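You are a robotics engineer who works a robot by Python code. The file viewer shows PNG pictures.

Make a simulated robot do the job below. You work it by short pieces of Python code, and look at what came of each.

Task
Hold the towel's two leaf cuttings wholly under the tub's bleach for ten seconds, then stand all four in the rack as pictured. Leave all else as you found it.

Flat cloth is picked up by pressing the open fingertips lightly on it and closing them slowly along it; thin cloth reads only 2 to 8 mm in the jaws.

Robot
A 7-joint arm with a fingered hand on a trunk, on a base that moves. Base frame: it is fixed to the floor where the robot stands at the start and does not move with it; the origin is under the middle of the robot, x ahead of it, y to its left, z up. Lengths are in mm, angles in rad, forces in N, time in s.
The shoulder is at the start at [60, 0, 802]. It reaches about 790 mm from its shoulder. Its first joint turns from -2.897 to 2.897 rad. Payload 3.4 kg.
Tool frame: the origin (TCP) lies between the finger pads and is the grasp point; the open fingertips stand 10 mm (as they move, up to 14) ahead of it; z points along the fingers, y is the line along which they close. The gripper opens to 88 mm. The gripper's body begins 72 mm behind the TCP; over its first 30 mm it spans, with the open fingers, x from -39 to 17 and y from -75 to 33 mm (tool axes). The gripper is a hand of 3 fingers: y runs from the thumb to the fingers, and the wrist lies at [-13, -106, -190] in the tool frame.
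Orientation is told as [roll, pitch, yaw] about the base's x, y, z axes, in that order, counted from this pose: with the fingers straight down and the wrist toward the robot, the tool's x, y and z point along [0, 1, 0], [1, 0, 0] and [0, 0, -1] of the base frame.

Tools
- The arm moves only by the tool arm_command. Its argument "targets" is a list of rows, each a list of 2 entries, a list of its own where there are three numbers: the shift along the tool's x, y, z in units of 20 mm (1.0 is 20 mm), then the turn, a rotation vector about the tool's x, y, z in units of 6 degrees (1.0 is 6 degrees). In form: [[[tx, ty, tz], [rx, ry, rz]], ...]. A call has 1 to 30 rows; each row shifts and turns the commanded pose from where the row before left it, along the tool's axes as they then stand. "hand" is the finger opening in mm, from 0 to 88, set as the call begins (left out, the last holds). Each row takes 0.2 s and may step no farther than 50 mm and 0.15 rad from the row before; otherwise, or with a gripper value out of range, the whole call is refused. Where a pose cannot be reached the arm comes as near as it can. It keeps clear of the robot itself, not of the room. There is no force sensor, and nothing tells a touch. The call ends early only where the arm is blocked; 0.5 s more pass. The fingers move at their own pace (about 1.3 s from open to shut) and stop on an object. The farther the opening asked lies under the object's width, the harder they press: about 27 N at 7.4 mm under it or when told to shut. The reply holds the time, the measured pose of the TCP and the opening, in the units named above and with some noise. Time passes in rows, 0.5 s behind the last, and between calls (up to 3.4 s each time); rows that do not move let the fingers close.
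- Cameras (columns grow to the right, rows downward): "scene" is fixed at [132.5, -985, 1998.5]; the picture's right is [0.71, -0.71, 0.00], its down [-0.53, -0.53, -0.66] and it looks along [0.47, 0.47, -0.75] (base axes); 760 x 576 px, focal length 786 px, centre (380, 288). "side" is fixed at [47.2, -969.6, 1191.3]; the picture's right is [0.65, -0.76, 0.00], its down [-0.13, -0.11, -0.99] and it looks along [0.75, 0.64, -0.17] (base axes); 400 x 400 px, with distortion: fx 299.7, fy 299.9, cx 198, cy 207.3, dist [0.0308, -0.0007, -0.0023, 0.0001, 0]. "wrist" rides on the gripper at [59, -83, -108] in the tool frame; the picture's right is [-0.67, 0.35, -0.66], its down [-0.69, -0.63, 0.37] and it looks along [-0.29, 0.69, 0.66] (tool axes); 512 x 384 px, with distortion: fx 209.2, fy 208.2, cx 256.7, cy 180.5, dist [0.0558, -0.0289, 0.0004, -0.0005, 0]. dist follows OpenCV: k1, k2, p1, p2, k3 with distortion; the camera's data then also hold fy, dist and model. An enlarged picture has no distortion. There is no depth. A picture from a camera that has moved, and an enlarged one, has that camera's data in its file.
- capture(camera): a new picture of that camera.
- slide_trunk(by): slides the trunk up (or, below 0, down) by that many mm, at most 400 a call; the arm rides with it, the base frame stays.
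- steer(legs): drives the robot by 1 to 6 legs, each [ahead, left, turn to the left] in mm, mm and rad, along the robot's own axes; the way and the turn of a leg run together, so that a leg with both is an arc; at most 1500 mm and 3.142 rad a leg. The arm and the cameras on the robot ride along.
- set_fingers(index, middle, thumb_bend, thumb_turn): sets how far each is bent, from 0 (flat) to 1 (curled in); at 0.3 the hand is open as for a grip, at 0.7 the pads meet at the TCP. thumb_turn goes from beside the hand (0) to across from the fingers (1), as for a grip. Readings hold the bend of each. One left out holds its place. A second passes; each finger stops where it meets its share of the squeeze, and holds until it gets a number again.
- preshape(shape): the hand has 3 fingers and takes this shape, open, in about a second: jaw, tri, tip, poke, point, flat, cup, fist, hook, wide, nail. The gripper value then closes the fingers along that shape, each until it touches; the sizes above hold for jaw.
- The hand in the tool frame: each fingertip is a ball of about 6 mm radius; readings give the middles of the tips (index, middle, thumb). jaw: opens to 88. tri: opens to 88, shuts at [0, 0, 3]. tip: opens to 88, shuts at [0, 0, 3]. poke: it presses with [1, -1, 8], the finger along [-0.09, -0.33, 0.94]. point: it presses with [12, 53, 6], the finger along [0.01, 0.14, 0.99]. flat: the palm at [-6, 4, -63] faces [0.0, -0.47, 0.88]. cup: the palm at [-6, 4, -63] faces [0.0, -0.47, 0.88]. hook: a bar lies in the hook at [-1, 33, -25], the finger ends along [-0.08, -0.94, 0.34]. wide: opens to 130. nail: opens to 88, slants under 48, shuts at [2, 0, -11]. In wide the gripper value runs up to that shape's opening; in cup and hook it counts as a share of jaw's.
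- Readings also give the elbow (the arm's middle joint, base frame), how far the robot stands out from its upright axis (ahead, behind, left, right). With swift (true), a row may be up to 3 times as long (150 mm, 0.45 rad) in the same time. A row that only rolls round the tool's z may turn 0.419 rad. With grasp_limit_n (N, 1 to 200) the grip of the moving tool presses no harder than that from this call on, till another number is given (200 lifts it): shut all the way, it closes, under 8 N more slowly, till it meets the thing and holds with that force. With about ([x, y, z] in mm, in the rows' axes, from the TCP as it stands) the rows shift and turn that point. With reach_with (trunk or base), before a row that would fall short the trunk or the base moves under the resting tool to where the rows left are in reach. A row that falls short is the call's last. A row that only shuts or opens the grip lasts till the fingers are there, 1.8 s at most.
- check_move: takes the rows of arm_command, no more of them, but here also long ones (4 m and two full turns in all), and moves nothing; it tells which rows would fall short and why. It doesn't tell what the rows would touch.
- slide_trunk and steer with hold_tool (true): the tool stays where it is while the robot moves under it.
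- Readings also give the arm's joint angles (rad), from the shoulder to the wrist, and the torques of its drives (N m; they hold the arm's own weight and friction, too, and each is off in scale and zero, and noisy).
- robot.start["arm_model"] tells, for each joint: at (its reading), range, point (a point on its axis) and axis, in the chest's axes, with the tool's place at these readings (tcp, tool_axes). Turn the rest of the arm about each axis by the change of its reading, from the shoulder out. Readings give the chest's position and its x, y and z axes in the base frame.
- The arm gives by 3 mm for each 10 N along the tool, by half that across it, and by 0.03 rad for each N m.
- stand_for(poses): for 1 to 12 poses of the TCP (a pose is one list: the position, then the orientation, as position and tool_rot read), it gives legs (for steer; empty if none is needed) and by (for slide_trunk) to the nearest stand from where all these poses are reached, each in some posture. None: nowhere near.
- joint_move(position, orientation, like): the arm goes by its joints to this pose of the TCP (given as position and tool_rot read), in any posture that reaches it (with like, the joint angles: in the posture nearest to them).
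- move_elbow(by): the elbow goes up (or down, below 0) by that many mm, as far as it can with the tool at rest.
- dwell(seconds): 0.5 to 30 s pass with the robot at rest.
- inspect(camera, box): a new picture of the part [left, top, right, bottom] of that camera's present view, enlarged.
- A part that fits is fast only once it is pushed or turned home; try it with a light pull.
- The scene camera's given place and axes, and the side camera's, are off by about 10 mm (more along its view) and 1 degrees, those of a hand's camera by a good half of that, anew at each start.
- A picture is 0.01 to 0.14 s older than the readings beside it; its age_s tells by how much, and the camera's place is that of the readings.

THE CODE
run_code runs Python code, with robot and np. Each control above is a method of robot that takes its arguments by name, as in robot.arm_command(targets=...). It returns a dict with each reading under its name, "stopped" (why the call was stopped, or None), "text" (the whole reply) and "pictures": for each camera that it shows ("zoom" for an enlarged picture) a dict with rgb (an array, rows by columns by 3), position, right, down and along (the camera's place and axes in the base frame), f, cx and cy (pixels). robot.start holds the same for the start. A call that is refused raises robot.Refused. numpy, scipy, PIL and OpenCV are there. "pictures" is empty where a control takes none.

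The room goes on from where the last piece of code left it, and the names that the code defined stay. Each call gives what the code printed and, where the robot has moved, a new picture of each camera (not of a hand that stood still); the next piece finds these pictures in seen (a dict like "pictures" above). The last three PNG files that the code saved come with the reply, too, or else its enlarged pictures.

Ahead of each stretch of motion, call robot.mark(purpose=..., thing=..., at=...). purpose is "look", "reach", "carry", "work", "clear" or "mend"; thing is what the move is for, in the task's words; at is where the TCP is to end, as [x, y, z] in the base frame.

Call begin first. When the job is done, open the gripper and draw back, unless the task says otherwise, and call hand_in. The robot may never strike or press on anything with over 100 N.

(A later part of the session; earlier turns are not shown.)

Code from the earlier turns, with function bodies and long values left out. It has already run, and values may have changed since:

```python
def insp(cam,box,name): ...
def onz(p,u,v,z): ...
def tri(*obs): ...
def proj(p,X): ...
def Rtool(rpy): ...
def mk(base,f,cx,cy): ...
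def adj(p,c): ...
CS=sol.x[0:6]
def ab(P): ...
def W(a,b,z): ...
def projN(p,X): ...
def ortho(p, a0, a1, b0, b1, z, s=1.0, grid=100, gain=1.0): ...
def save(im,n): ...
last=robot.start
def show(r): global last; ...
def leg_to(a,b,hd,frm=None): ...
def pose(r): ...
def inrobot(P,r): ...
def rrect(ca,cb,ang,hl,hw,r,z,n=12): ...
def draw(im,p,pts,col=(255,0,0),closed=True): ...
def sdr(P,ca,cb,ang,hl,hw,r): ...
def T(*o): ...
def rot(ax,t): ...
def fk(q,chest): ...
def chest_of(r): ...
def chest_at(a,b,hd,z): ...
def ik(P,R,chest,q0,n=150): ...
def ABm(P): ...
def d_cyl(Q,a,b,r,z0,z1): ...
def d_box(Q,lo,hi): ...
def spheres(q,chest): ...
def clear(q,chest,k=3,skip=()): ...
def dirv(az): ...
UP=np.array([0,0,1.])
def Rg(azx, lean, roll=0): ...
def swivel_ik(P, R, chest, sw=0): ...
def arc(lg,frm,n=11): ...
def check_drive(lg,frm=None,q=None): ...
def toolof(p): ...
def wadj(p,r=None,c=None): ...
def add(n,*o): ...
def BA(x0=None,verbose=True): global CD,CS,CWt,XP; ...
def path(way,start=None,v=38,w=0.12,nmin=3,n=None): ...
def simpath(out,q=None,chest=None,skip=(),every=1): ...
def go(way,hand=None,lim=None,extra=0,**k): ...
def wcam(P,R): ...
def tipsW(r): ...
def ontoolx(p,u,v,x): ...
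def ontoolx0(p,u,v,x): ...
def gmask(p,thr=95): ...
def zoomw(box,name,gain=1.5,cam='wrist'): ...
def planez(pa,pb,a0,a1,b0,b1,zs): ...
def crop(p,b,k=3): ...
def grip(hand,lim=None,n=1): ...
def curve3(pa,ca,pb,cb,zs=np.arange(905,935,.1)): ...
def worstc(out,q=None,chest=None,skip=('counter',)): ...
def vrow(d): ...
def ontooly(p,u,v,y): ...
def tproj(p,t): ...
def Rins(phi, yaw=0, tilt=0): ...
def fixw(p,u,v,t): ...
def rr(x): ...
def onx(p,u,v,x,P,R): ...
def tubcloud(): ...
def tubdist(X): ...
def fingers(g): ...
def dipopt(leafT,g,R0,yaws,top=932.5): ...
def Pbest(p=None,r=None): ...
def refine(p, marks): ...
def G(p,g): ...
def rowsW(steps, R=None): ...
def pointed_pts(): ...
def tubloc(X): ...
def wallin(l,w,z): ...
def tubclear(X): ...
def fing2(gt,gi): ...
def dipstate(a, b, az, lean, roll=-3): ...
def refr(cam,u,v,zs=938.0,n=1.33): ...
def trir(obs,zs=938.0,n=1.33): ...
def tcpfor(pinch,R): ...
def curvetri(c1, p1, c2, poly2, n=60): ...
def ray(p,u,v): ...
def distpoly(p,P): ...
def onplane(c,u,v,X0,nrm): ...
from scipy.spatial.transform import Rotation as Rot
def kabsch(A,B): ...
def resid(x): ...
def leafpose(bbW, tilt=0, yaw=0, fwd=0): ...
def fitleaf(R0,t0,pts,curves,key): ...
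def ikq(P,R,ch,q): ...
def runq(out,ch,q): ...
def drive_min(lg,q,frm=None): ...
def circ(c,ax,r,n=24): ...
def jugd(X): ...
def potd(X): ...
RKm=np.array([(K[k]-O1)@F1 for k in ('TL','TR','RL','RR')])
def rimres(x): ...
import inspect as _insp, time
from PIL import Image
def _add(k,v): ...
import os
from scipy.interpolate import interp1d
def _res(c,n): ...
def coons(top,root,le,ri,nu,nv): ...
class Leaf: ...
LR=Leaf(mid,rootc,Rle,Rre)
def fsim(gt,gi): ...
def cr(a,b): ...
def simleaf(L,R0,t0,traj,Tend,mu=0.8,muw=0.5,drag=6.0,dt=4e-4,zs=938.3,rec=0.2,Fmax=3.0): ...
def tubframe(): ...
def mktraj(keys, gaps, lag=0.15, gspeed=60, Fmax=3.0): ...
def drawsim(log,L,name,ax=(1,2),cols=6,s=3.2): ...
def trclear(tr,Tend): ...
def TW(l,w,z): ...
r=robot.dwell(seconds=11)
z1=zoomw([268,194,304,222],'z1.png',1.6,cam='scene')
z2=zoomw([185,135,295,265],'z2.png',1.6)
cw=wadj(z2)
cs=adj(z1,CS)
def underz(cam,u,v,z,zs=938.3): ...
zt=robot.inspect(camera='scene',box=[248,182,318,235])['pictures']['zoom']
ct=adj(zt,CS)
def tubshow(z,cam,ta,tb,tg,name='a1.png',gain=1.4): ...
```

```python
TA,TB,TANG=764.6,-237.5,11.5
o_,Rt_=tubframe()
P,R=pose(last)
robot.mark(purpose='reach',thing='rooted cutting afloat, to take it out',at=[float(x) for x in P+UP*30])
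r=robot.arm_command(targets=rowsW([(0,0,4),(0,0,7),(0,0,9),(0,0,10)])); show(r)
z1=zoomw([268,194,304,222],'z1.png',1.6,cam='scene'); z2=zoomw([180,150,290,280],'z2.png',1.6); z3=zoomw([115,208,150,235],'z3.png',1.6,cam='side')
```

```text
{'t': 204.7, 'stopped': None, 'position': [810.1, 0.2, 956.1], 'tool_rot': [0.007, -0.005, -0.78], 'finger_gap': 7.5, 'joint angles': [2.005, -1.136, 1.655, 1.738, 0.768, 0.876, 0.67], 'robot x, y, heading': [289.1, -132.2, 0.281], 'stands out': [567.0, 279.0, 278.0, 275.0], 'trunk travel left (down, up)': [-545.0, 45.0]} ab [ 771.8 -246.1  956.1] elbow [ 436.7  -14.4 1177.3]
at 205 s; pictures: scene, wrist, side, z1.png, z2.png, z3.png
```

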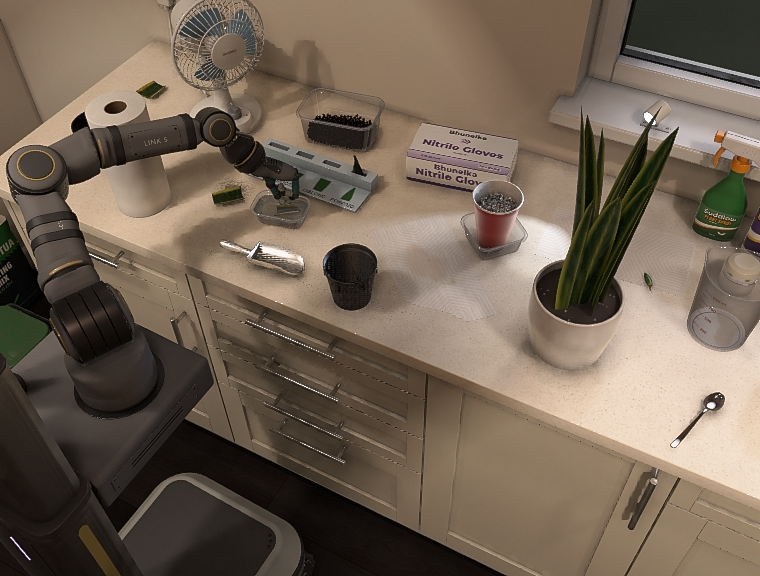

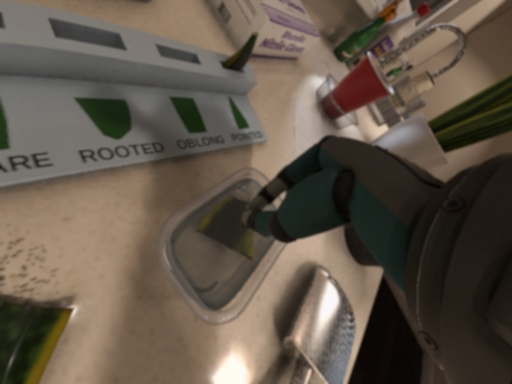

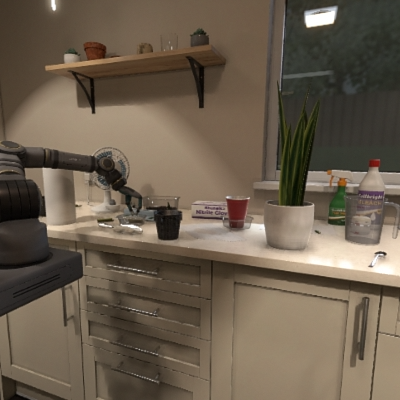

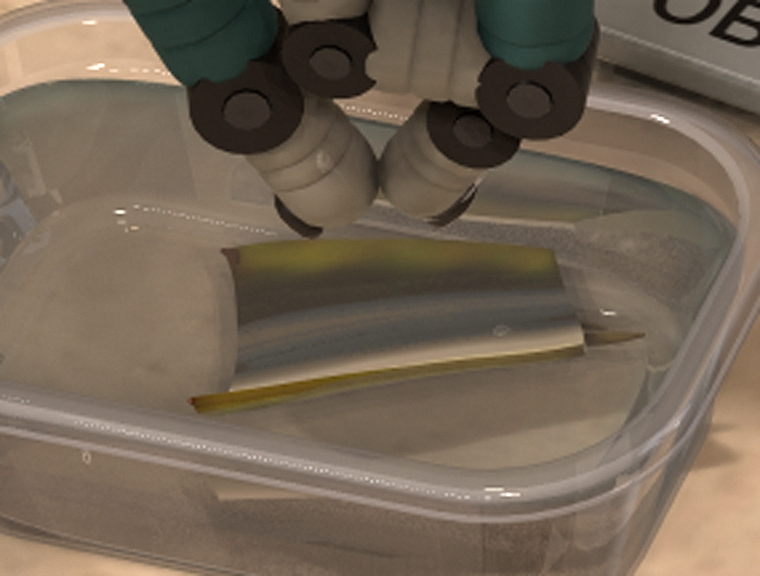

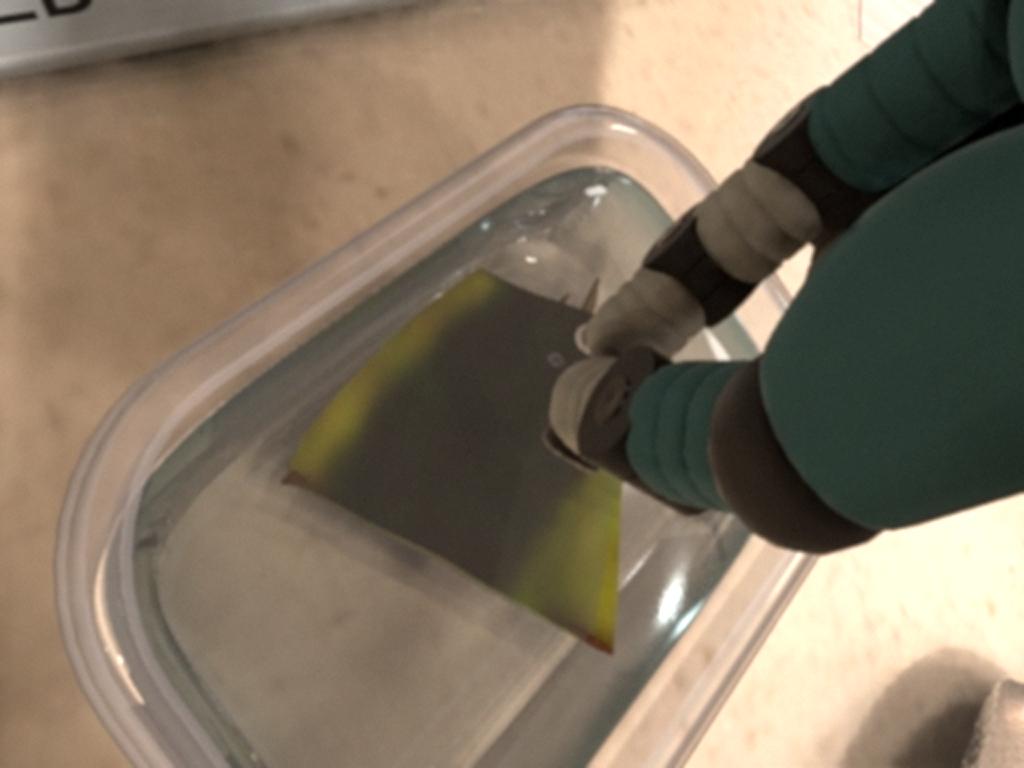

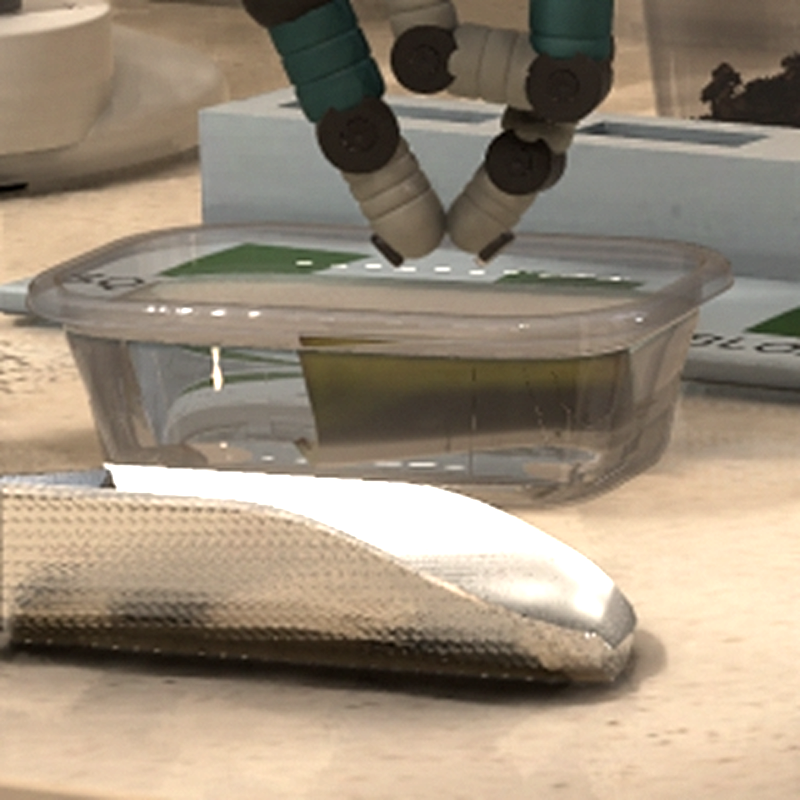

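```python
print(last['fingertips'],last['bend'])
cw=wadj(z2); cs=adj(z1,CS)
obsS={'TL':(222,251),'TR':(191,402),'RR':(584,347),'RL':(554,251)}
obsW={'TL':(282,482),'TR':(613,654),'RL':(481,268)}
Xs={}
for k in obsW:
    X,e=trir([(cs,*obsS[k]),(cw,*obsW[k])],zs=938.3); Xs[k]=W(*X); print(k,np.round(tubloc(Xs[k]),1),e)
X,e=trir([(cs,646,335),(cw,599,278)],zs=938.3); print('spike',np.round(tubloc(W(*X)),1),e)
for z in (932,935,937): print('RR',np.round(tubloc(underz(cs,584,347,z)),1))
Xc=np.array([Xs['TL'],Xs['TR'],Xs['RL'],underz(cs,584,347,935)])
RL0,tL0=kabsch(RKm,Xc); print(np.round(RKm@RL0.T+tL0-Xc,1))
Rl_t=Rt_.T@RL0; tl_t=Rt_.T@(tL0-o_); print(np.round(Rl_t,2).tolist(),np.round(tl_t,1))
g=(LR.V@Rl_t.T+tl_t).reshape(11,11,3); np.set_printoptions(linewidth=200)
print(np.round(g[0],0).T); print(np.round(g[5],0).T); print(np.round(g[10],0).T)
```

```text
[[1.2, 5.3, 1.9], [-7.8, -2.8, -43.9], [0.6, -5.9, 1.9]] [0.7, 0.96, 0.68, 1.0]
TL [[ 19.2 -17.5 917.6]] [0.6, 0.6]
TR [[  4.9  24.7 942.8]] [0.6, 0.6]
RL [[-23.4 -24.7 924.1]] [0.8, 0.8]
spike [[-40.8 -12.  926.4]] [0.6, 0.6]
RR [[-35.9  -4.9 932. ]]
RR [[-36.8  -3.1 935. ]]
RR [[-37.4  -1.9 937. ]]
[[-0.1  0.7  0.3]
 [ 0.5 -0.5 -0.5]
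 [ 0.4  0.6 -1.2]
 [-0.8 -0.8  1.4]]
[[-0.93, 0.3, 0.19], [-0.35, -0.88, -0.33], [0.07, -0.37, 0.93]] [  8.3   3.8 917.8]
[[ 20.  17.  14.  12.   9.   7.   6.   5.   4.   4.   4.]
 [-18. -13.  -8.  -3.   2.   7.  11.  16.  19.  22.  24.]
 [918. 916. 916. 917. 919. 921. 924. 928. 932. 937. 942.]]
[[ -1.  -4.  -7. -10. -12. -15. -16. -16. -16. -16. -15.]
 [-24. -20. -17. -13. -10.  -6.  -2.   2.   5.   7.  10.]
 [919. 918. 918. 919. 920. 922. 924. 927. 931. 935. 939.]]
[[-23. -26. -29. -32. -35. -38. -40. -39. -38. -37. -37.]
 [-25. -23. -21. -19. -17. -14. -12.  -8.  -6.  -4.  -2.]
 [923. 923. 923. 923. 923. 924. 926. 928. 930. 933. 936.]]
at 205 s; pictures: none, as the robot has not moved
```

```python
import types
src_note='buoyancy by sample points'
def setbuoy(L,Rl,tl,mode,zs=938.3):
    if mode=='box':
        lo_=L.V.min(0)-[0,0,2]; hi_=L.V.max(0)
        gr=np.stack(np.meshgrid(*[lo_[i]+(hi_[i]-lo_[i])*(np.arange(n)+.5)/n for i,n in enumerate((4,4,2))],indexing='ij'),-1).reshape(-1,3)
        L.B=gr; L.Bv=np.ones(len(gr))/len(gr); L.Bh=np.full(len(gr),10.)
    else:
        L.B=L.V.copy(); L.Bv=L.vol/L.vol.sum(); L.Bh=L.tv.copy()
    X=L.B@Rl.T+tl; fr=np.clip((zs-X[:,2])/L.Bh+.5,0,1)*L.Bv
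    L.rho=fr.sum(); cb=(X*fr[:,None]).sum(0)/fr.sum(); cm=Rl@L.c+tl
    d=cb-cm; d[2]=0; L.B=L.B-Rl.T@d
    L.Bv=L.Bv*L.m/L.rho
    return L.rho,d
def simleaf(L,R0,t0,traj,Tend,mu=0.8,muw=0.5,drag=8.0,dt=5e-4,zs=938.3,rec=0.2):
    R=R0.copy(); x=R0@L.c+t0; v=np.zeros(3); om=np.zeros(3); Ii=np.linalg.inv(L.I)
    idx=np.arange(121).reshape(11,11); keep=np.unique(np.r_[idx[0],idx[-1],idx[::2,0],idx[::2,-1],idx[5]])
    Vc=(L.V-L.c)[keep]; tv=L.tv[keep]; Bc=L.B-L.c; nV=len(Vc); sw=np.zeros((nV,3)); sf=None; log=[]; k=0.8; kw=0.3; Cprev=None; tubF=0
    n=int(Tend/dt); st={'t':0}; Nn=np.array([[0,0,1],[-.976,0,.218],[.976,0,.218],[0,-.976,.218],[0,.976,.218]]); ar=np.arange(nV)
    def sk(w): return np.array([[0,-w[2],w[1]],[w[2],0,-w[0]],[-w[1],w[0],0]])
    def mom(r_,f_): A=r_.T@f_; return np.array([A[1,2]-A[2,1],A[2,0]-A[0,2],A[0,1]-A[1,0]])*1e-3
    for i in range(n):
        t=i*dt
        if i%20==0:
            if Cprev is None: C0=traj(t,st)[0]; sf=np.zeros((len(C0),3))
            else: C0=Cprev
            C1,rad=traj(t+20*dt,st); Cprev=C1; Cv=(C1-C0)/(20*dt)
        C=C0+Cv*((i%20)*dt); OmT=sk(om).T
        if i%4==0:
            rB=Bc@R.T; sub=np.clip((zs-x[2]-rB[:,2])/L.Bh+.5,0,1)*L.Bv
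            Fb=-drag*sub[:,None]*(v+rB@OmT)*1e-3; Fb[:,2]+=sub*9.81; FB=Fb.sum(0); FB[2]-=L.m*9.81; MB=mom(rB,Fb)
        F=FB.copy(); M=MB.copy()
        rV=Vc@R.T; X=x+rV
        sl=np.clip((X[:,2]-912.5)/33.5,0,1)*7.5
        d=np.stack([X[:,2]-912.5,(46+sl-X[:,0])*.976,(46+sl+X[:,0])*.976,(26+sl-X[:,1])*.976,(26+sl+X[:,1])*.976],1)
        j=d.argmin(1); pen=tv/2-d[ar,j]
        a=pen>0
        if a.any():
            nn=Nn[j]; up_=946-X[:,2]+tv/2; ontop=(j>0)&(up_<pen); pen=np.where(ontop,up_,pen); nn=np.where(ontop[:,None],Nn[0],nn); a=pen>0
        sw[~a]=0
        if a.any():
            na=nn[a]; va=v+rV[a]@OmT; vn=(va*na).sum(1); fn=np.maximum(kw*pen[a]-1.5e-4*vn,0)
            s_=sw[a]+(va-vn[:,None]*na)*dt; s_-=(s_*na).sum(1)[:,None]*na
            mg=np.sqrt((s_*s_).sum(1))*kw+1e-12; s_*=np.minimum(1,muw*fn/mg)[:,None]; sw[a]=s_
            fw=fn[:,None]*na-kw*s_; fs_=fw.sum(0); F+=fs_; M+=mom(rV[a],fw); tubF=max(tubF,np.hypot(fs_[0],fs_[1]))
        if i%10==0:
            near=np.where(L.tree.query((C-x)@R+L.c,distance_upper_bound=20)[0]<rad+5)[0]
            msk=np.ones(len(C),bool); msk[near]=False; sf[msk]=0
        Fc=np.zeros(len(C))
        if len(near):
            dd,ix=L.tree.query((C[near]-x)@R+L.c); pen=rad[near]+L.tD[ix]/2-dd; a=pen>0; sf[near[~a]]=0
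            if a.any():
                ia=near[a]; rp=(L.D[ix[a]]-L.c)@R.T; na=(x+rp-C[ia]); na/=np.sqrt((na*na).sum(1))[:,None]
                rp=rp-na*(L.tD[ix[a]]/2)[:,None]
                va=v+rp@OmT-Cv[ia]; vn=(va*na).sum(1); fn=np.maximum(k*pen[a]-5e-4*vn,0)
                s_=sf[ia]+(va-vn[:,None]*na)*dt; s_-=(s_*na).sum(1)[:,None]*na
                mg=np.sqrt((s_*s_).sum(1))*k+1e-12; s_*=np.minimum(1,mu*fn/mg)[:,None]; sf[ia]=s_
                ff=fn[:,None]*na-k*s_; F+=ff.sum(0); M+=mom(rp,ff); Fc[ia]=fn
                wn=(na@om); M-=(na*(np.tanh(wn/3)*fn*mu*0.0012)[:,None]).sum(0)
        st['F']=Fc
        v=v+F/L.m*1e3*dt
        om=om+R@(Ii@(R.T@M))*dt; om*=1-1.0*dt
        x=x+v*dt; K=sk(om*dt); R=(np.eye(3)+K+K@K/2)@R
        if i%200==0: u_,_,vt=np.linalg.svd(R); R=u_@vt
        if i%int(rec/dt)==0 or i==n-1: log.append((t,R.copy(),x-R@L.c,C.copy(),rad,Fc.copy(),st['R'].copy(),st['P'].copy(),st['g'].copy()))
    return log,tubF
# cached finger model
_GG=np.array([-6,0,4,10,16,23,30,37,44,52,60.]); _FT=np.array([fsim(g,g) for g in _GG]); _fi=interp1d(_GG,_FT,axis=0)
_S=_FT[0]; _isT=np.zeros(len(_S),bool); _isT[:24]=True; _isT[-1]=True
def fsim2(gt,gi):
    S=_fi(np.clip(gi,-6,60)).copy(); S[_isT]=_fi(np.clip(gt,-6,60))[_isT]
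    # middle finger: middle link, then tip curled upward
    S[-8:-1]=np.array([[-8,22,-27,7.5],[-8,16,-27.5,7],[-8,9,-28,7],[-8,3,-29,7],[-7.7,1,-33,6.5],[-7.4,-1,-37,6.2],[-7.2,-3,-41,6]])
    return S
fsim=fsim2
for mode in ('shell','box'):
    print(mode,setbuoy(LR,Rl_t,tl_t,mode))
    t0_=time.time()
    tr=mktraj([(0,(0,0,1000),(28,0,0)),(1,(0,0,1000),(28,0,0))],[(0,20)])
    Rf=Rot.from_rotvec([0,0,np.radians(200.5)]).as_matrix()
    log,tf=simleaf(LR,Rf,np.array([8,4,913.5]),tr,1.6,rec=0.4)
    for e in log: print(round(e[0],1),np.round((RKm@e[1].T+e[2])[:,2],0))
    print(time.time()-t0_)
```

```text
shell (np.float64(0.980620407625795), array([-0.1, -0.4,  0. ]))
0.0 [923. 929. 922. 924.]
0.4 [937. 945. 922. 924.]
0.8 [939. 943. 925. 925.]
1.2 [939. 943. 928. 928.]
1.6 [939. 942. 931. 931.]
0.9235508441925049
box (np.float64(0.9315847570877416), array([-1.7, -1.6,  0. ]))
0.0 [923. 929. 922. 924.]
0.4 [917. 943. 922. 936.]
0.8 [918. 942. 923. 936.]
1.2 [918. 942. 923. 936.]
1.6 [918. 942. 923. 936.]
0.7029967308044434
at 205 s; pictures: none, as the robot has not moved
```

```python
def key_from_balls(t,th,az,lean,roll,gap):
    # th: thumb ball centre in tub frame
    R=Rt_.T@Rg(az,lean,roll); P=np.array(th,float)-R@np.array([0,-(gap/2+6),2.5])
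    return (t,P,(az,lean,roll))
def result(log,L):
    t,R,tt,C,rad,F,Rh,Ph,g=log[-1]
    mid=(C[0]+C[24])/2; pl=R.T@(mid-tt); Lt=Rh.T@(R[:,0]); n=Rh.T@R[:,2]
    held=F[:24].sum()>0.8 and F[24:47].sum()>0.5 and (R@L.c+tt)[2]>940
    return held,np.round(pl,1),np.round(Lt,2),np.round(n,2)
ax=Rl_t[:,0].copy(); ax[2]=0; ax/=np.linalg.norm(ax); lat=np.array([-ax[1],ax[0],0]); top0=Rl_t@np.array([0,-3,2.5])+tl_t; top0[2]=0
print(ax,lat,top0)
def LP(s,w,z): return top0+ax*s+lat*w+np.array([0,0,z])
def candA(mu,s0=-10,w0=0,gap=36,roll0=-5,roll1=-20,s1=12,z1=934,s2=20,z2=952,tc=1.0,gs=40,az=32,lean=0,dt0=(0,0,0),muw=0.5,rec=0.2,ret=False):
    keys=[key_from_balls(0,LP(s0,w0,946),az,lean,roll0,gap),key_from_balls(0.9,LP(s0,w0,922),az,lean,roll0,gap),key_from_balls(1.5,LP(s0,w0,922),az,lean,roll0,gap)]
    gm=max(gap-gs*tc/2,4)
    keys+=[key_from_balls(1.5+tc/2,LP(s1,w0,z1),az,lean,(roll0+roll1)/2,gm),key_from_balls(1.5+tc,LP(s2,w0,z2),az,lean,roll1,4),key_from_balls(2.3+tc,LP(s2,w0,z2+35),az,lean,roll1,4)]
    tr=mktraj(keys,[(0,gap),(1.5,-6)],gspeed=gs)
    log,tf=simleaf(LR,Rl_t,tl_t+np.array(dt0),tr,2.5+tc,mu=mu,muw=muw,rec=rec)
    if ret: return log
    return result(log,LR),round(tf,2),round(trclear(mktraj(keys,[(0,gap),(1.5,4)],gspeed=gs),2.5+tc),1)
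log=candA(0.8,ret=True,rec=0.2); print(result(log,LR)); drawsim(log[2:],LR,'a1.png',ax=(0,2),cols=4)
for mu in (0.4,0.8,1.3): print(mu,candA(mu))
```

```text
[-0.9 -0.3  0. ] [ 0.3 -0.9  0. ] [7.9 5.6 0. ]
(np.False_, array([ 26.7, -25.4,  65.1]), array([-0.1,  1. ,  0.3]), array([ 0.4,  0.3, -0.9]))
Traceback (most recent call last):
  File "code204", line 21, in <module>
    log=candA(0.8,ret=True,rec=0.2); print(result(log,LR)); drawsim(log[2:],LR,'a1.png',ax=(0,2),cols=4)
                                                            ~~~~~~~^^^^^^^^^^^^^^^^^^^^^^^^^^^^^^^^^^^^^
  File "code186", line 105, in drawsim
    for t,R,tt,C,rad,F in log:
        ^^^^^^^^^^^^^^
ValueError: too many values to unpack (expected 6)
at 205 s; pictures: none, as the robot has not moved
```

```python
_ds=drawsim
def drawsim2(log,L,name,**k): _ds([e[:6] for e in log],L,name,**k)
drawsim2(log[2:],LR,'a1.png',ax=(0,2),cols=4)
for mu in (0.4,0.8,1.3): print(mu,candA(mu))
```

```text
0.4 ((np.False_, array([ 27. , -24.8,  65.3]), array([-0.1,  1. ,  0.3]), array([ 0.4,  0.3, -0.9])), np.float64(0.03), np.float64(11.4))
0.8 ((np.False_, array([ 26.7, -25.4,  65.1]), array([-0.1,  1. ,  0.3]), array([ 0.4,  0.3, -0.9])), np.float64(0.02), np.float64(11.4))
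1.3 ((np.False_, array([65.6, -5.7, 70.2]), array([-0.5,  0.8,  0.2]), array([ 0.4,  0.4, -0.8])), np.float64(3.42), np.float64(11.4))
at 205 s; pictures: a1.png
```

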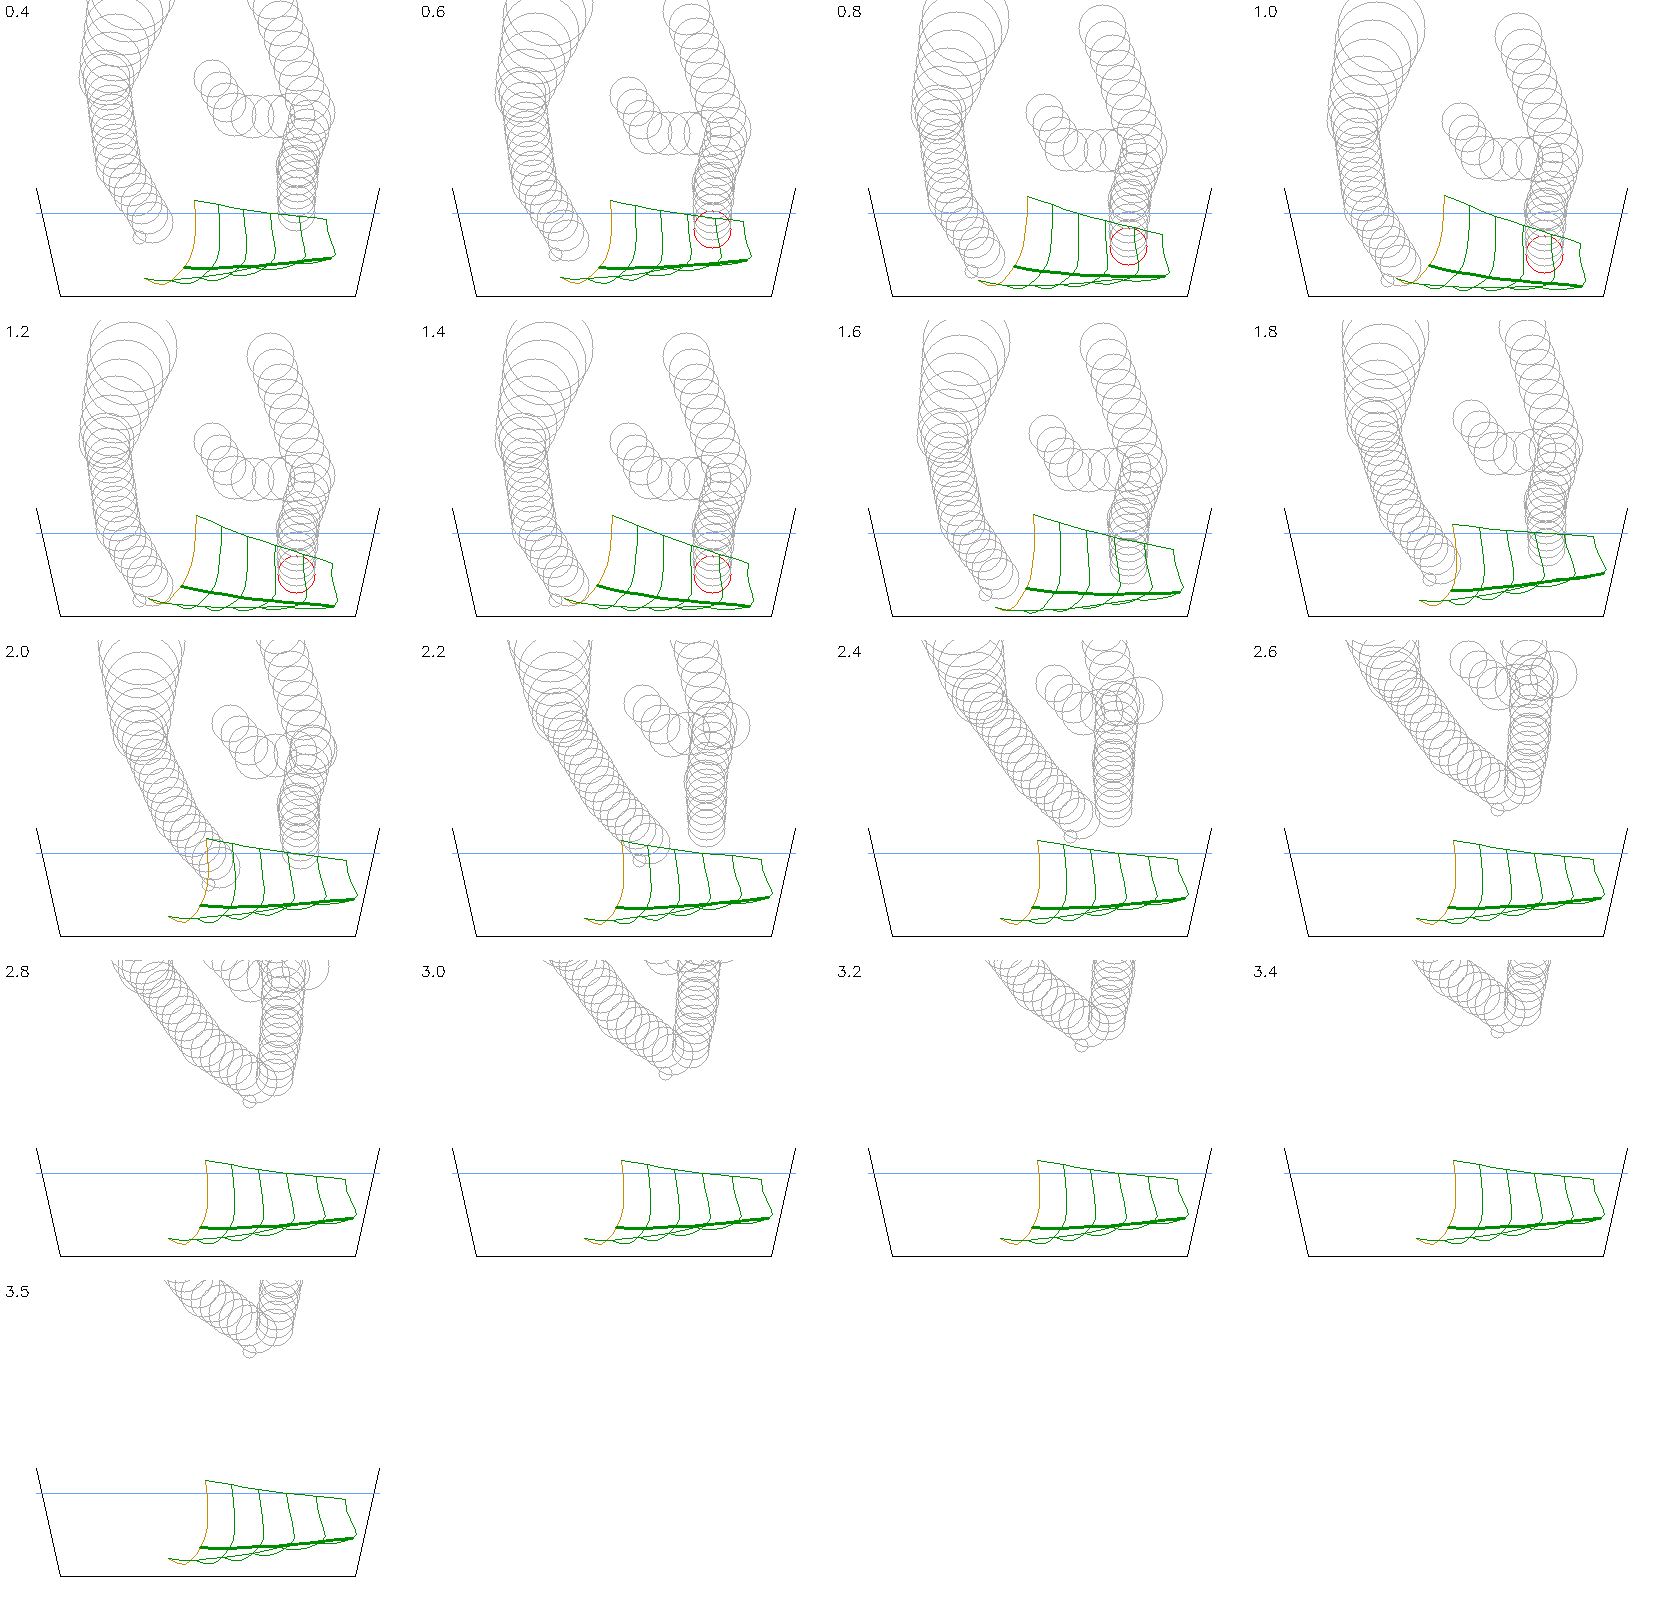

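```python
def leafdist(L,Rl,tl,S,P,R):
    C=(P+S[:,:3]@R.T-tl)@Rl; dd,ix=L.tree.query(C); return dd-S[:,3]-L.tD[ix]/2
def tubclr(S,P,R): return (tubclear(o_+(P+S[:,:3]@R.T)@Rt_.T)-S[:,3]).min()
def surfpt(L,l,w):
    i=np.argmin((L.D[:,0]-l)**2+(L.D[:,1]-w)**2); return L.D[i]
rng=np.random.default_rng(0); cands=[]
t0_=time.time()
for it in range(40000):
    az=rng.uniform(40,135); lean=rng.uniform(-55,10); roll=rng.uniform(-35,25); gap=rng.uniform(10,26)
    l=rng.uniform(7,18); w=rng.uniform(-16,-9); R=Rt_.T@Rg(az,lean,roll)
    X=Rl_t@surfpt(LR,l,w)+tl_t; off=rng.uniform(-0.25,0.25)*gap
    P=X-R@np.array([0,off,2.8]); S=fsim(gap,gap)
    c=tubclr(S,P,R)
    if c<1.5: continue
    d=leafdist(LR,Rl_t,tl_t,S,P,R).min()
    if d<0: continue
    # sides
    n=Rl_t@np.array([0,0.45,0.89]); 
    if n@R[:,1]<0.5: continue
    # angle between root direction and tool z after y is turned onto the normal
    y=R[:,1]; axv=np.cross(n,y); Rr=Rot.from_rotvec(axv/np.linalg.norm(axv)*np.arccos(n@y)).as_matrix()
    Lt=R.T@(Rr@Rl_t[:,0]); beta=np.degrees(np.arctan2(-Lt[0],Lt[2]))
    cands.append((beta,l,w,c,d,az,lean,roll,gap,off,np.degrees(np.arccos(n@y)),*P))
cands=np.array(cands); print(len(cands),time.time()-t0_)
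sc_=np.abs(cands[:,0])+cands[:,1]*1.0-3*np.minimum(cands[:,3],4)-3*np.minimum(cands[:,4],2)
print('beta l w tubclr leafclr az lean roll gap off rot P'); print(np.round(cands[np.argsort(sc_)[:25]],1))
```

```text
5 35.05201601982117
beta l w tubclr leafclr az lean roll gap off rot P
[[ 88.9  17.5 -15.9   2.2   1.  122.1  -5.4  10.2  17.   -2.8  51.6  -9.8   6.1 935. ]
 [ 99.8  16.9 -14.    3.1   0.4 134.5   1.6   6.7  16.5  -2.5  48.6  -8.7   5.7 933. ]
 [101.7  16.1 -15.6   2.8   0.2 130.1   5.1  10.4  16.   -1.4  51.8  -9.4   7.5 934.5]
 [106.6  17.6 -15.1   5.6   0.9 134.9   8.4   9.3  16.3  -3.5  51.3  -9.4   5.  934.1]
 [102.7  14.9 -14.5   2.3   0.  131.4   5.7  12.2  24.2  -4.7  53.7  -6.3   4.5 932.3]]
at 205 s; pictures: none, as the robot has not moved
```

```python
from scipy.optimize import differential_evolution, minimize
print(os.cpu_count())
def tubc(X):
    sl=np.clip((X[:,2]-912.5)/33.5,0,1)*7.5; hl=46+sl; hw=26+sl; rr=12+sl*.8
    qx=np.abs(X[:,0])-(hl-rr); qy=np.abs(X[:,1])-(hw-rr)
    d=-(np.hypot(np.maximum(qx,0),np.maximum(qy,0))+np.minimum(np.maximum(qx,qy),0)-rr)
    up=X[:,2]-946
    dr=np.where(d>0,d,np.where(d>-5.5,0,-d-5.5))
    return np.where(up>0,np.hypot(dr,up),np.minimum(d*.976,X[:,2]-912.5))
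def moved(Rl,tl,L,yaw,lc=None,push=True):
    Rz=Rot.from_rotvec([0,0,np.radians(yaw)]).as_matrix(); c=Rl@L.c+tl
    R2=Rz@Rl; t2=Rz@(tl-c)+c
    if lc is not None: t2[0]+=lc-c[0]
    X=L.V@R2.T+t2; sl=np.clip((X[:,2]-912.5)/33.5,0,1)*7.5
    if push: t2[1]-=(X[:,1]+26+sl).min()-1.5
    return R2,t2
def evalgrasp(p,L,Rl,tl,l,w,nl):
    az,lean,roll,gap,off=p; R=Rt_.T@Rg(az,lean,roll)
    X=Rl@surfpt(L,l,w)+tl; P=X-R@np.array([0,off,2.8]); S=fsim(gap,gap)
    c=(tubc(P+S[:,:3]@R.T)-S[:,3]).min(); d=leafdist(L,Rl,tl,S,P,R).min()
    n=Rl@nl; y=R[:,1]; axv=np.cross(n,y); an=np.arccos(np.clip(n@y,-1,1)); Rr=Rot.from_rotvec(axv/np.linalg.norm(axv)*an).as_matrix()
    Lt=R.T@(Rr@Rl[:,0]); beta=np.degrees(np.arctan2(-Lt[0],Lt[2]))
    return c,d,beta,np.degrees(an),P
nl=np.array([0,0.42,0.907])
for yaw in (-10,-25,-40,-60):
    R2,t2=moved(Rl_t,tl_t,LR,yaw)
    print('yaw',yaw,np.round(RKm@R2.T+t2,0).tolist())
    for bmax in (45,):
        def cost(p):
            c,d,beta,an,P=evalgrasp(p,LR,R2,t2,11,-14,nl)
            return -min(c,d+1.5,5)+0.3*max(abs(beta)-bmax,0)+0.2*max(an-50,0)+0.004*an
        o=differential_evolution(cost,[(20,130),(-55,10),(-40,25),(10,30),(-6,6)],popsize=10,maxiter=35,seed=1,polish=False)
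        print(bmax,np.round(o.x,1),[np.round(v,1) for v in evalgrasp(o.x,LR,R2,t2,11,-14,nl)])
```

```text
2
yaw -10 [[17.0, -23.0, 918.0], [9.0, 21.0, 942.0], [-27.0, -23.0, 923.0], [-36.0, 2.0, 936.0]]
45 [ 57.8 -38.  -19.4  29.4  -4.5] [np.float64(1.4), np.float64(-0.1), np.float64(24.8), np.float64(53.7), array([ -3.7,   4.7, 932.5])]
yaw -25 [[11.0, -26.0, 918.0], [15.0, 19.0, 942.0], [-31.0, -14.0, 923.0], [-34.0, 13.0, 936.0]]
45 [ 45.3 -25.8 -21.7  29.7  -3.8] [np.float64(2.5), np.float64(1.2), np.float64(37.7), np.float64(50.4), array([ -1. ,   7.7, 932.6])]
yaw -40 [[4.0, -26.0, 918.0], [19.0, 17.0, 942.0], [-34.0, -4.0, 923.0], [-30.0, 23.0, 936.0]]
45 [ 34.3 -22.8 -17.9  29.1  -2.8] [np.float64(3.5), np.float64(1.9), np.float64(44.6), np.float64(50.0), array([  1.5,  10. , 932.2])]
yaw -60 [[-8.0, -26.0, 918.0], [21.0, 9.0, 942.0], [-36.0, 8.0, 923.0], [-22.0, 32.0, 936.0]]
45 [ 35.1 -36.6  -7.3  29.5  -2.8] [np.float64(5.0), np.float64(3.5), np.float64(44.9), np.float64(44.7), array([  2.7,   7.3, 931.5])]
at 205 s; pictures: none, as the robot has not moved
```

```python
def trclear2(keys,gap,gs,tcl,Tend):
    tr=mktraj(keys,[(0,gap),(tcl,4)],gspeed=gs); st={}; m=99
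    for t in np.arange(0,Tend,0.04):
        C,rad=tr(t,st); m=min(m,(tubc(C)-rad).min())
    return m
def candB(p,L,Rl,tl,mu=0.8,gs=40,dt0=(0,0,0),muw=0.5,rec=9,ret=False):
    az,lean,roll,gap=p[:4]; P=np.array(p[4:7]); a=(az,lean,roll)
    keys=[(0,P+[p[7],p[8],22],a),(0.8,P,a),(1.2,P,a),(1.8,P+np.array(p[9:12]),a),(2.1,P+np.array(p[9:12])+[0,0,p[12]],a),(2.7,P+np.array(p[9:12])+[0,0,p[12]+36],a)]
    tr=mktraj(keys,[(0,gap),(1.0,-6)],gspeed=gs)
    log,tf=simleaf(L,Rl,tl+np.array(dt0),tr,2.9,mu=mu,muw=muw,rec=rec)
    if ret: return log
    held,pl,Lt,n=result(log,L)
    return bool(held),pl[:2].tolist(),round(float(np.degrees(np.arctan2(-Lt[0],Lt[2])))),np.round(n,1).tolist(),round(float(tf),2),round(float(trclear2(keys,gap,gs,1.0,2.7)),1)
def cost0(p):
    c,d,beta,an,P=evalgrasp(p,LR,Rl_t,tl_t,11,-14,nl)
    return -min(c,d+3,5)+0.3*max(abs(beta)-45,0)+0.2*max(an-58,0)+0.004*an
o=differential_evolution(cost0,[(20,130),(-55,10),(-40,25),(10,36),(-8,8)],popsize=10,maxiter=40,seed=1,polish=False)
ev=evalgrasp(o.x,LR,Rl_t,tl_t,11,-14,nl); print(np.round(o.x,1),[np.round(v,1) for v in ev])
p=list(o.x[:4])+list(ev[4])+[4,-2,0,-2,6,4]
for mu in (0.5,0.9,1.3): print(mu,candB(p,LR,Rl_t,tl_t,mu))
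log=candB(p,LR,Rl_t,tl_t,0.9,rec=0.25,ret=True); drawsim2(log[1:],LR,'a1.png',ax=(0,2),cols=4); drawsim2(log[1:],LR,'a2.png',ax=(1,2),cols=4)
```

```text
[ 51.9 -34.6 -26.8  35.2  -7.8] [np.float64(1.3), np.float64(-1.6), np.float64(13.9), np.float64(60.7), array([ -8.4,   5.2, 934.4])]
0.5 (False, [12.1, -21.8], -21, [-0.2, 0.4, -0.9], 0.04, 1.3)
0.9 (False, [17.0, -20.4], -19, [-0.2, 0.4, -0.9], 2.4, 1.3)
1.3 (False, [34.2, -21.8], 28, [-0.2, 0.5, -0.9], 2.42, 1.3)
at 205 s; pictures: a1.png, a2.png
```

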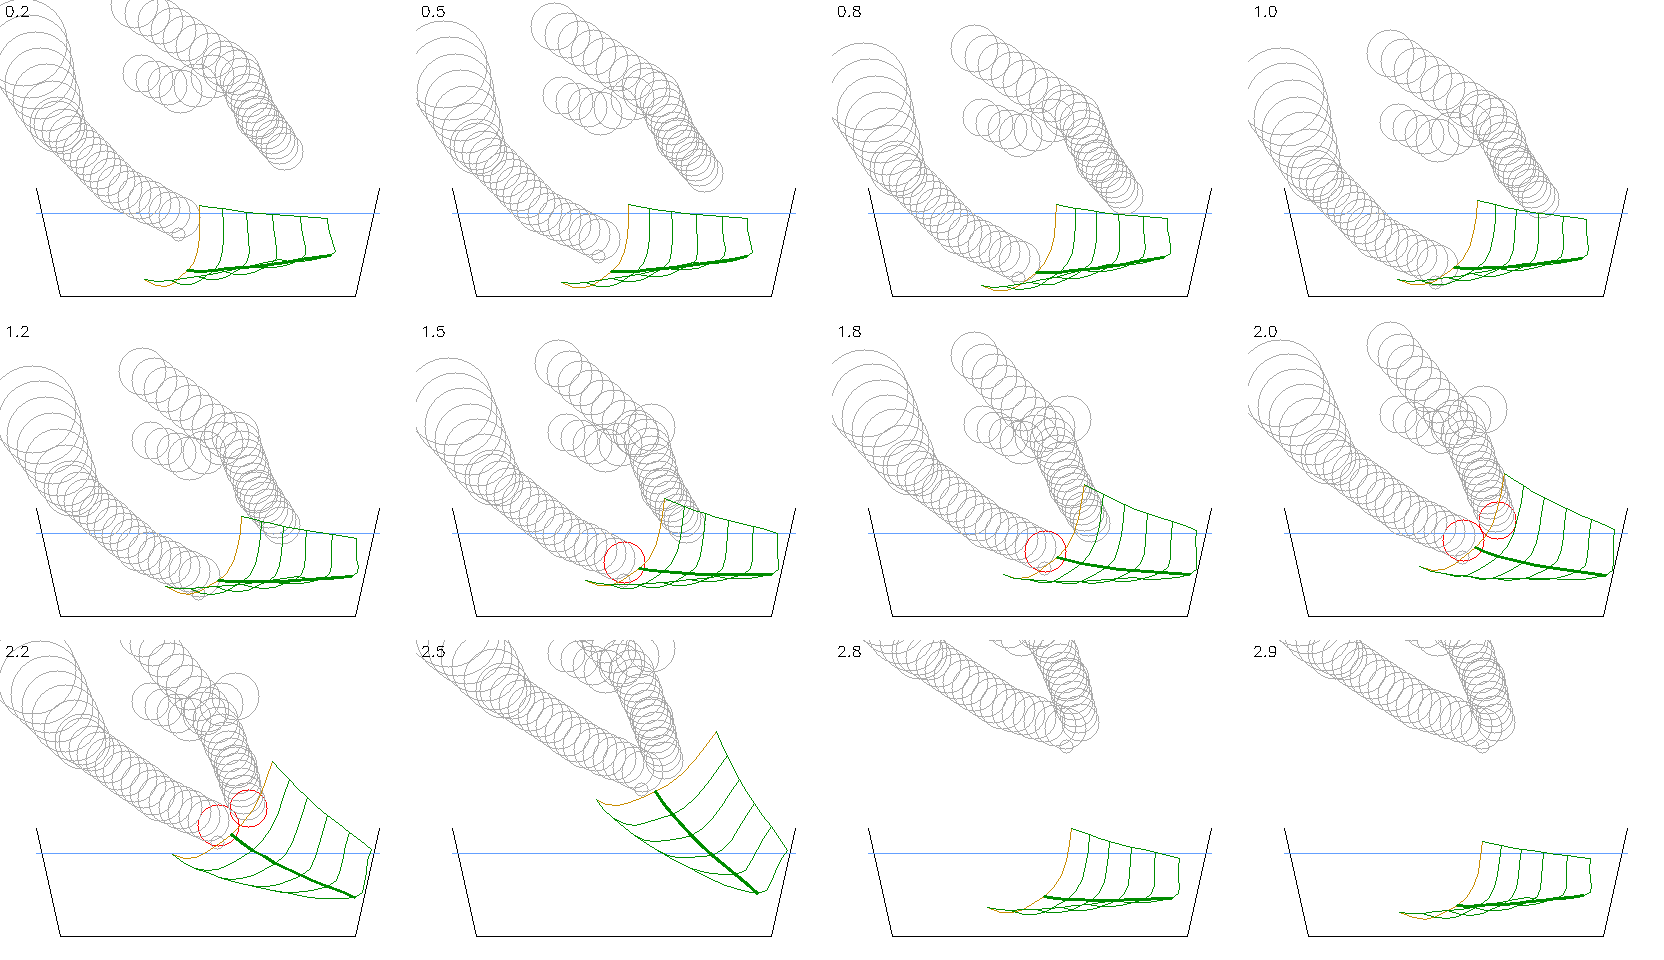

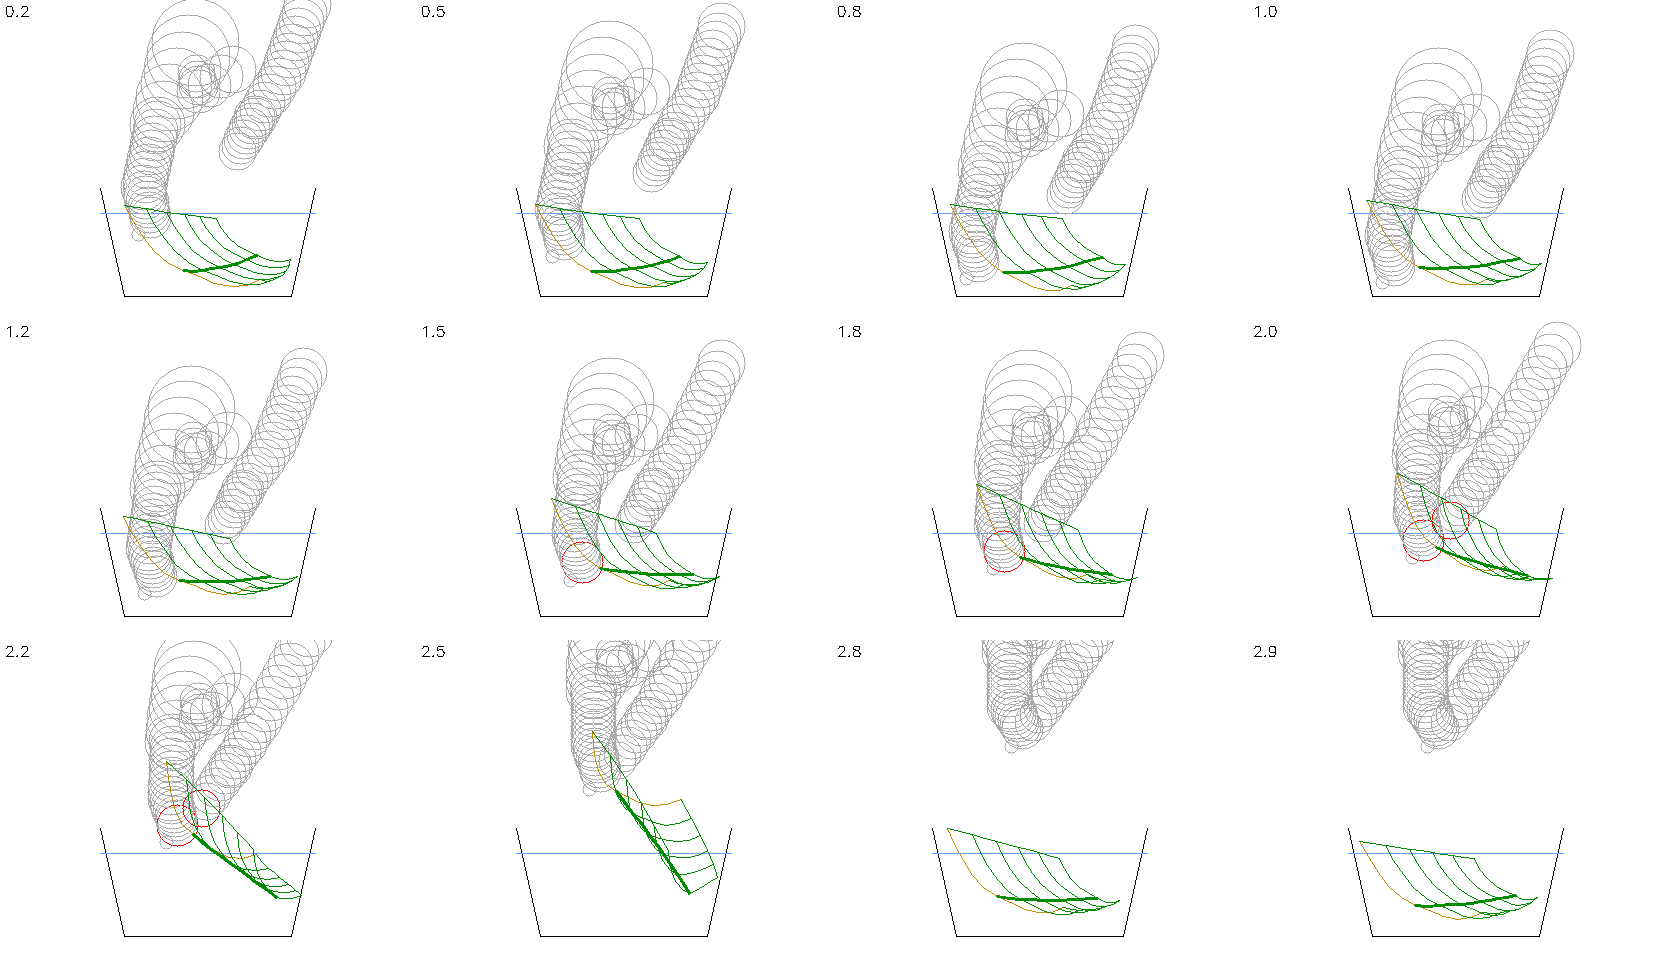

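```python
def keysC(p):
    az,lean,roll,gap=p[:4]; a=(az,lean,roll); R=Rt_.T@Rg(*a)
    off=R@np.array([0,-(gap/2+6),2.5]); P=np.array(p[4:7])-off; A=np.array(p[7:10]); B=np.array(p[10:13])
    return [(0,P+[0,0,14],a),(0.4,P,a),(1.4,P+A,a),(1.7,P+A,a),(2.3,P+A+B,a),(2.5,P+A+B+[0,0,3],a),(3.0,P+A+B+[0,0,36],a)]
def candC(p,L,Rl,tl,mu=0.8,gs=40,dt0=(0,0,0),muw=0.5,rec=9,ret=False):
    keys=keysC(p); gap=p[3]
    tr=mktraj(keys,[(0,gap),(1.5,-6)],gspeed=gs)
    log,tf=simleaf(L,Rl,tl+np.array(dt0),tr,3.15,mu=mu,muw=muw,rec=rec)
    if ret: return log
    held,pl,Lt,n=result(log,L)
    return bool(held),pl[:2].tolist(),round(float(np.degrees(np.arctan2(-Lt[0],Lt[2])))),np.round(n,1).tolist(),round(float(tf),2),round(float(trclear2(keys,gap,gs,1.5,3.0)),1)
t0_=time.time()
for p in ([40,-20,-30,26, 15,16,922, -28,-4,3, 2,0,9],[52,-34,-27,26, 15,16,922, -28,-3,3, 0,0,9],[30,-15,-30,24, 15,15,922, -30,-5,5, 2,0,9]):
    print(p)
    for mu in (0.5,0.9,1.3): print('  ',mu,candC(p,LR,Rl_t,tl_t,mu))
print(time.time()-t0_)
log=candC(p,LR,Rl_t,tl_t,0.9,rec=0.26,ret=True); drawsim2(log[1:],LR,'a1.png',ax=(0,2),cols=4); drawsim2(log[1:],LR,'a2.png',ax=(1,2),cols=4)
```

```text
[40, -20, -30, 26, 15, 16, 922, -28, -4, 3, 2, 0, 9]
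   0.5 (False, [38.2, -0.2], -139, [-0.8, 0.1, -0.6], 3.73, -2.3)
   0.9 (False, [39.2, -3.1], -144, [-0.7, -0.1, -0.7], 4.45, -2.3)
   1.3 (False, [38.1, -5.2], -143, [-0.7, -0.0, -0.7], 4.49, -2.3)
[52, -34, -27, 26, 15, 16, 922, -28, -3, 3, 0, 0, 9]
   0.5 (False, [30.0, -19.5], -74, [-0.4, 0.2, -0.9], 3.4, -5.4)
   0.9 (False, [30.9, -19.3], -69, [-0.4, 0.2, -0.9], 5.02, -5.4)
   1.3 (False, [31.0, -19.0], -66, [-0.4, 0.2, -0.9], 7.02, -5.4)
[30, -15, -30, 24, 15, 15, 922, -30, -5, 5, 2, 0, 9]
   0.5 (False, [32.6, -14.1], -77, [-0.3, 0.2, -0.9], 0.34, -1.4)
   0.9 (False, [26.1, -30.1], -60, [0.1, 0.3, -1.0], 1.71, -1.4)
   1.3 (False, [26.7, -25.3], -73, [-0.1, 0.2, -1.0], 2.74, -1.4)
29.51460099220276
at 205 s; pictures: a1.png, a2.png
```

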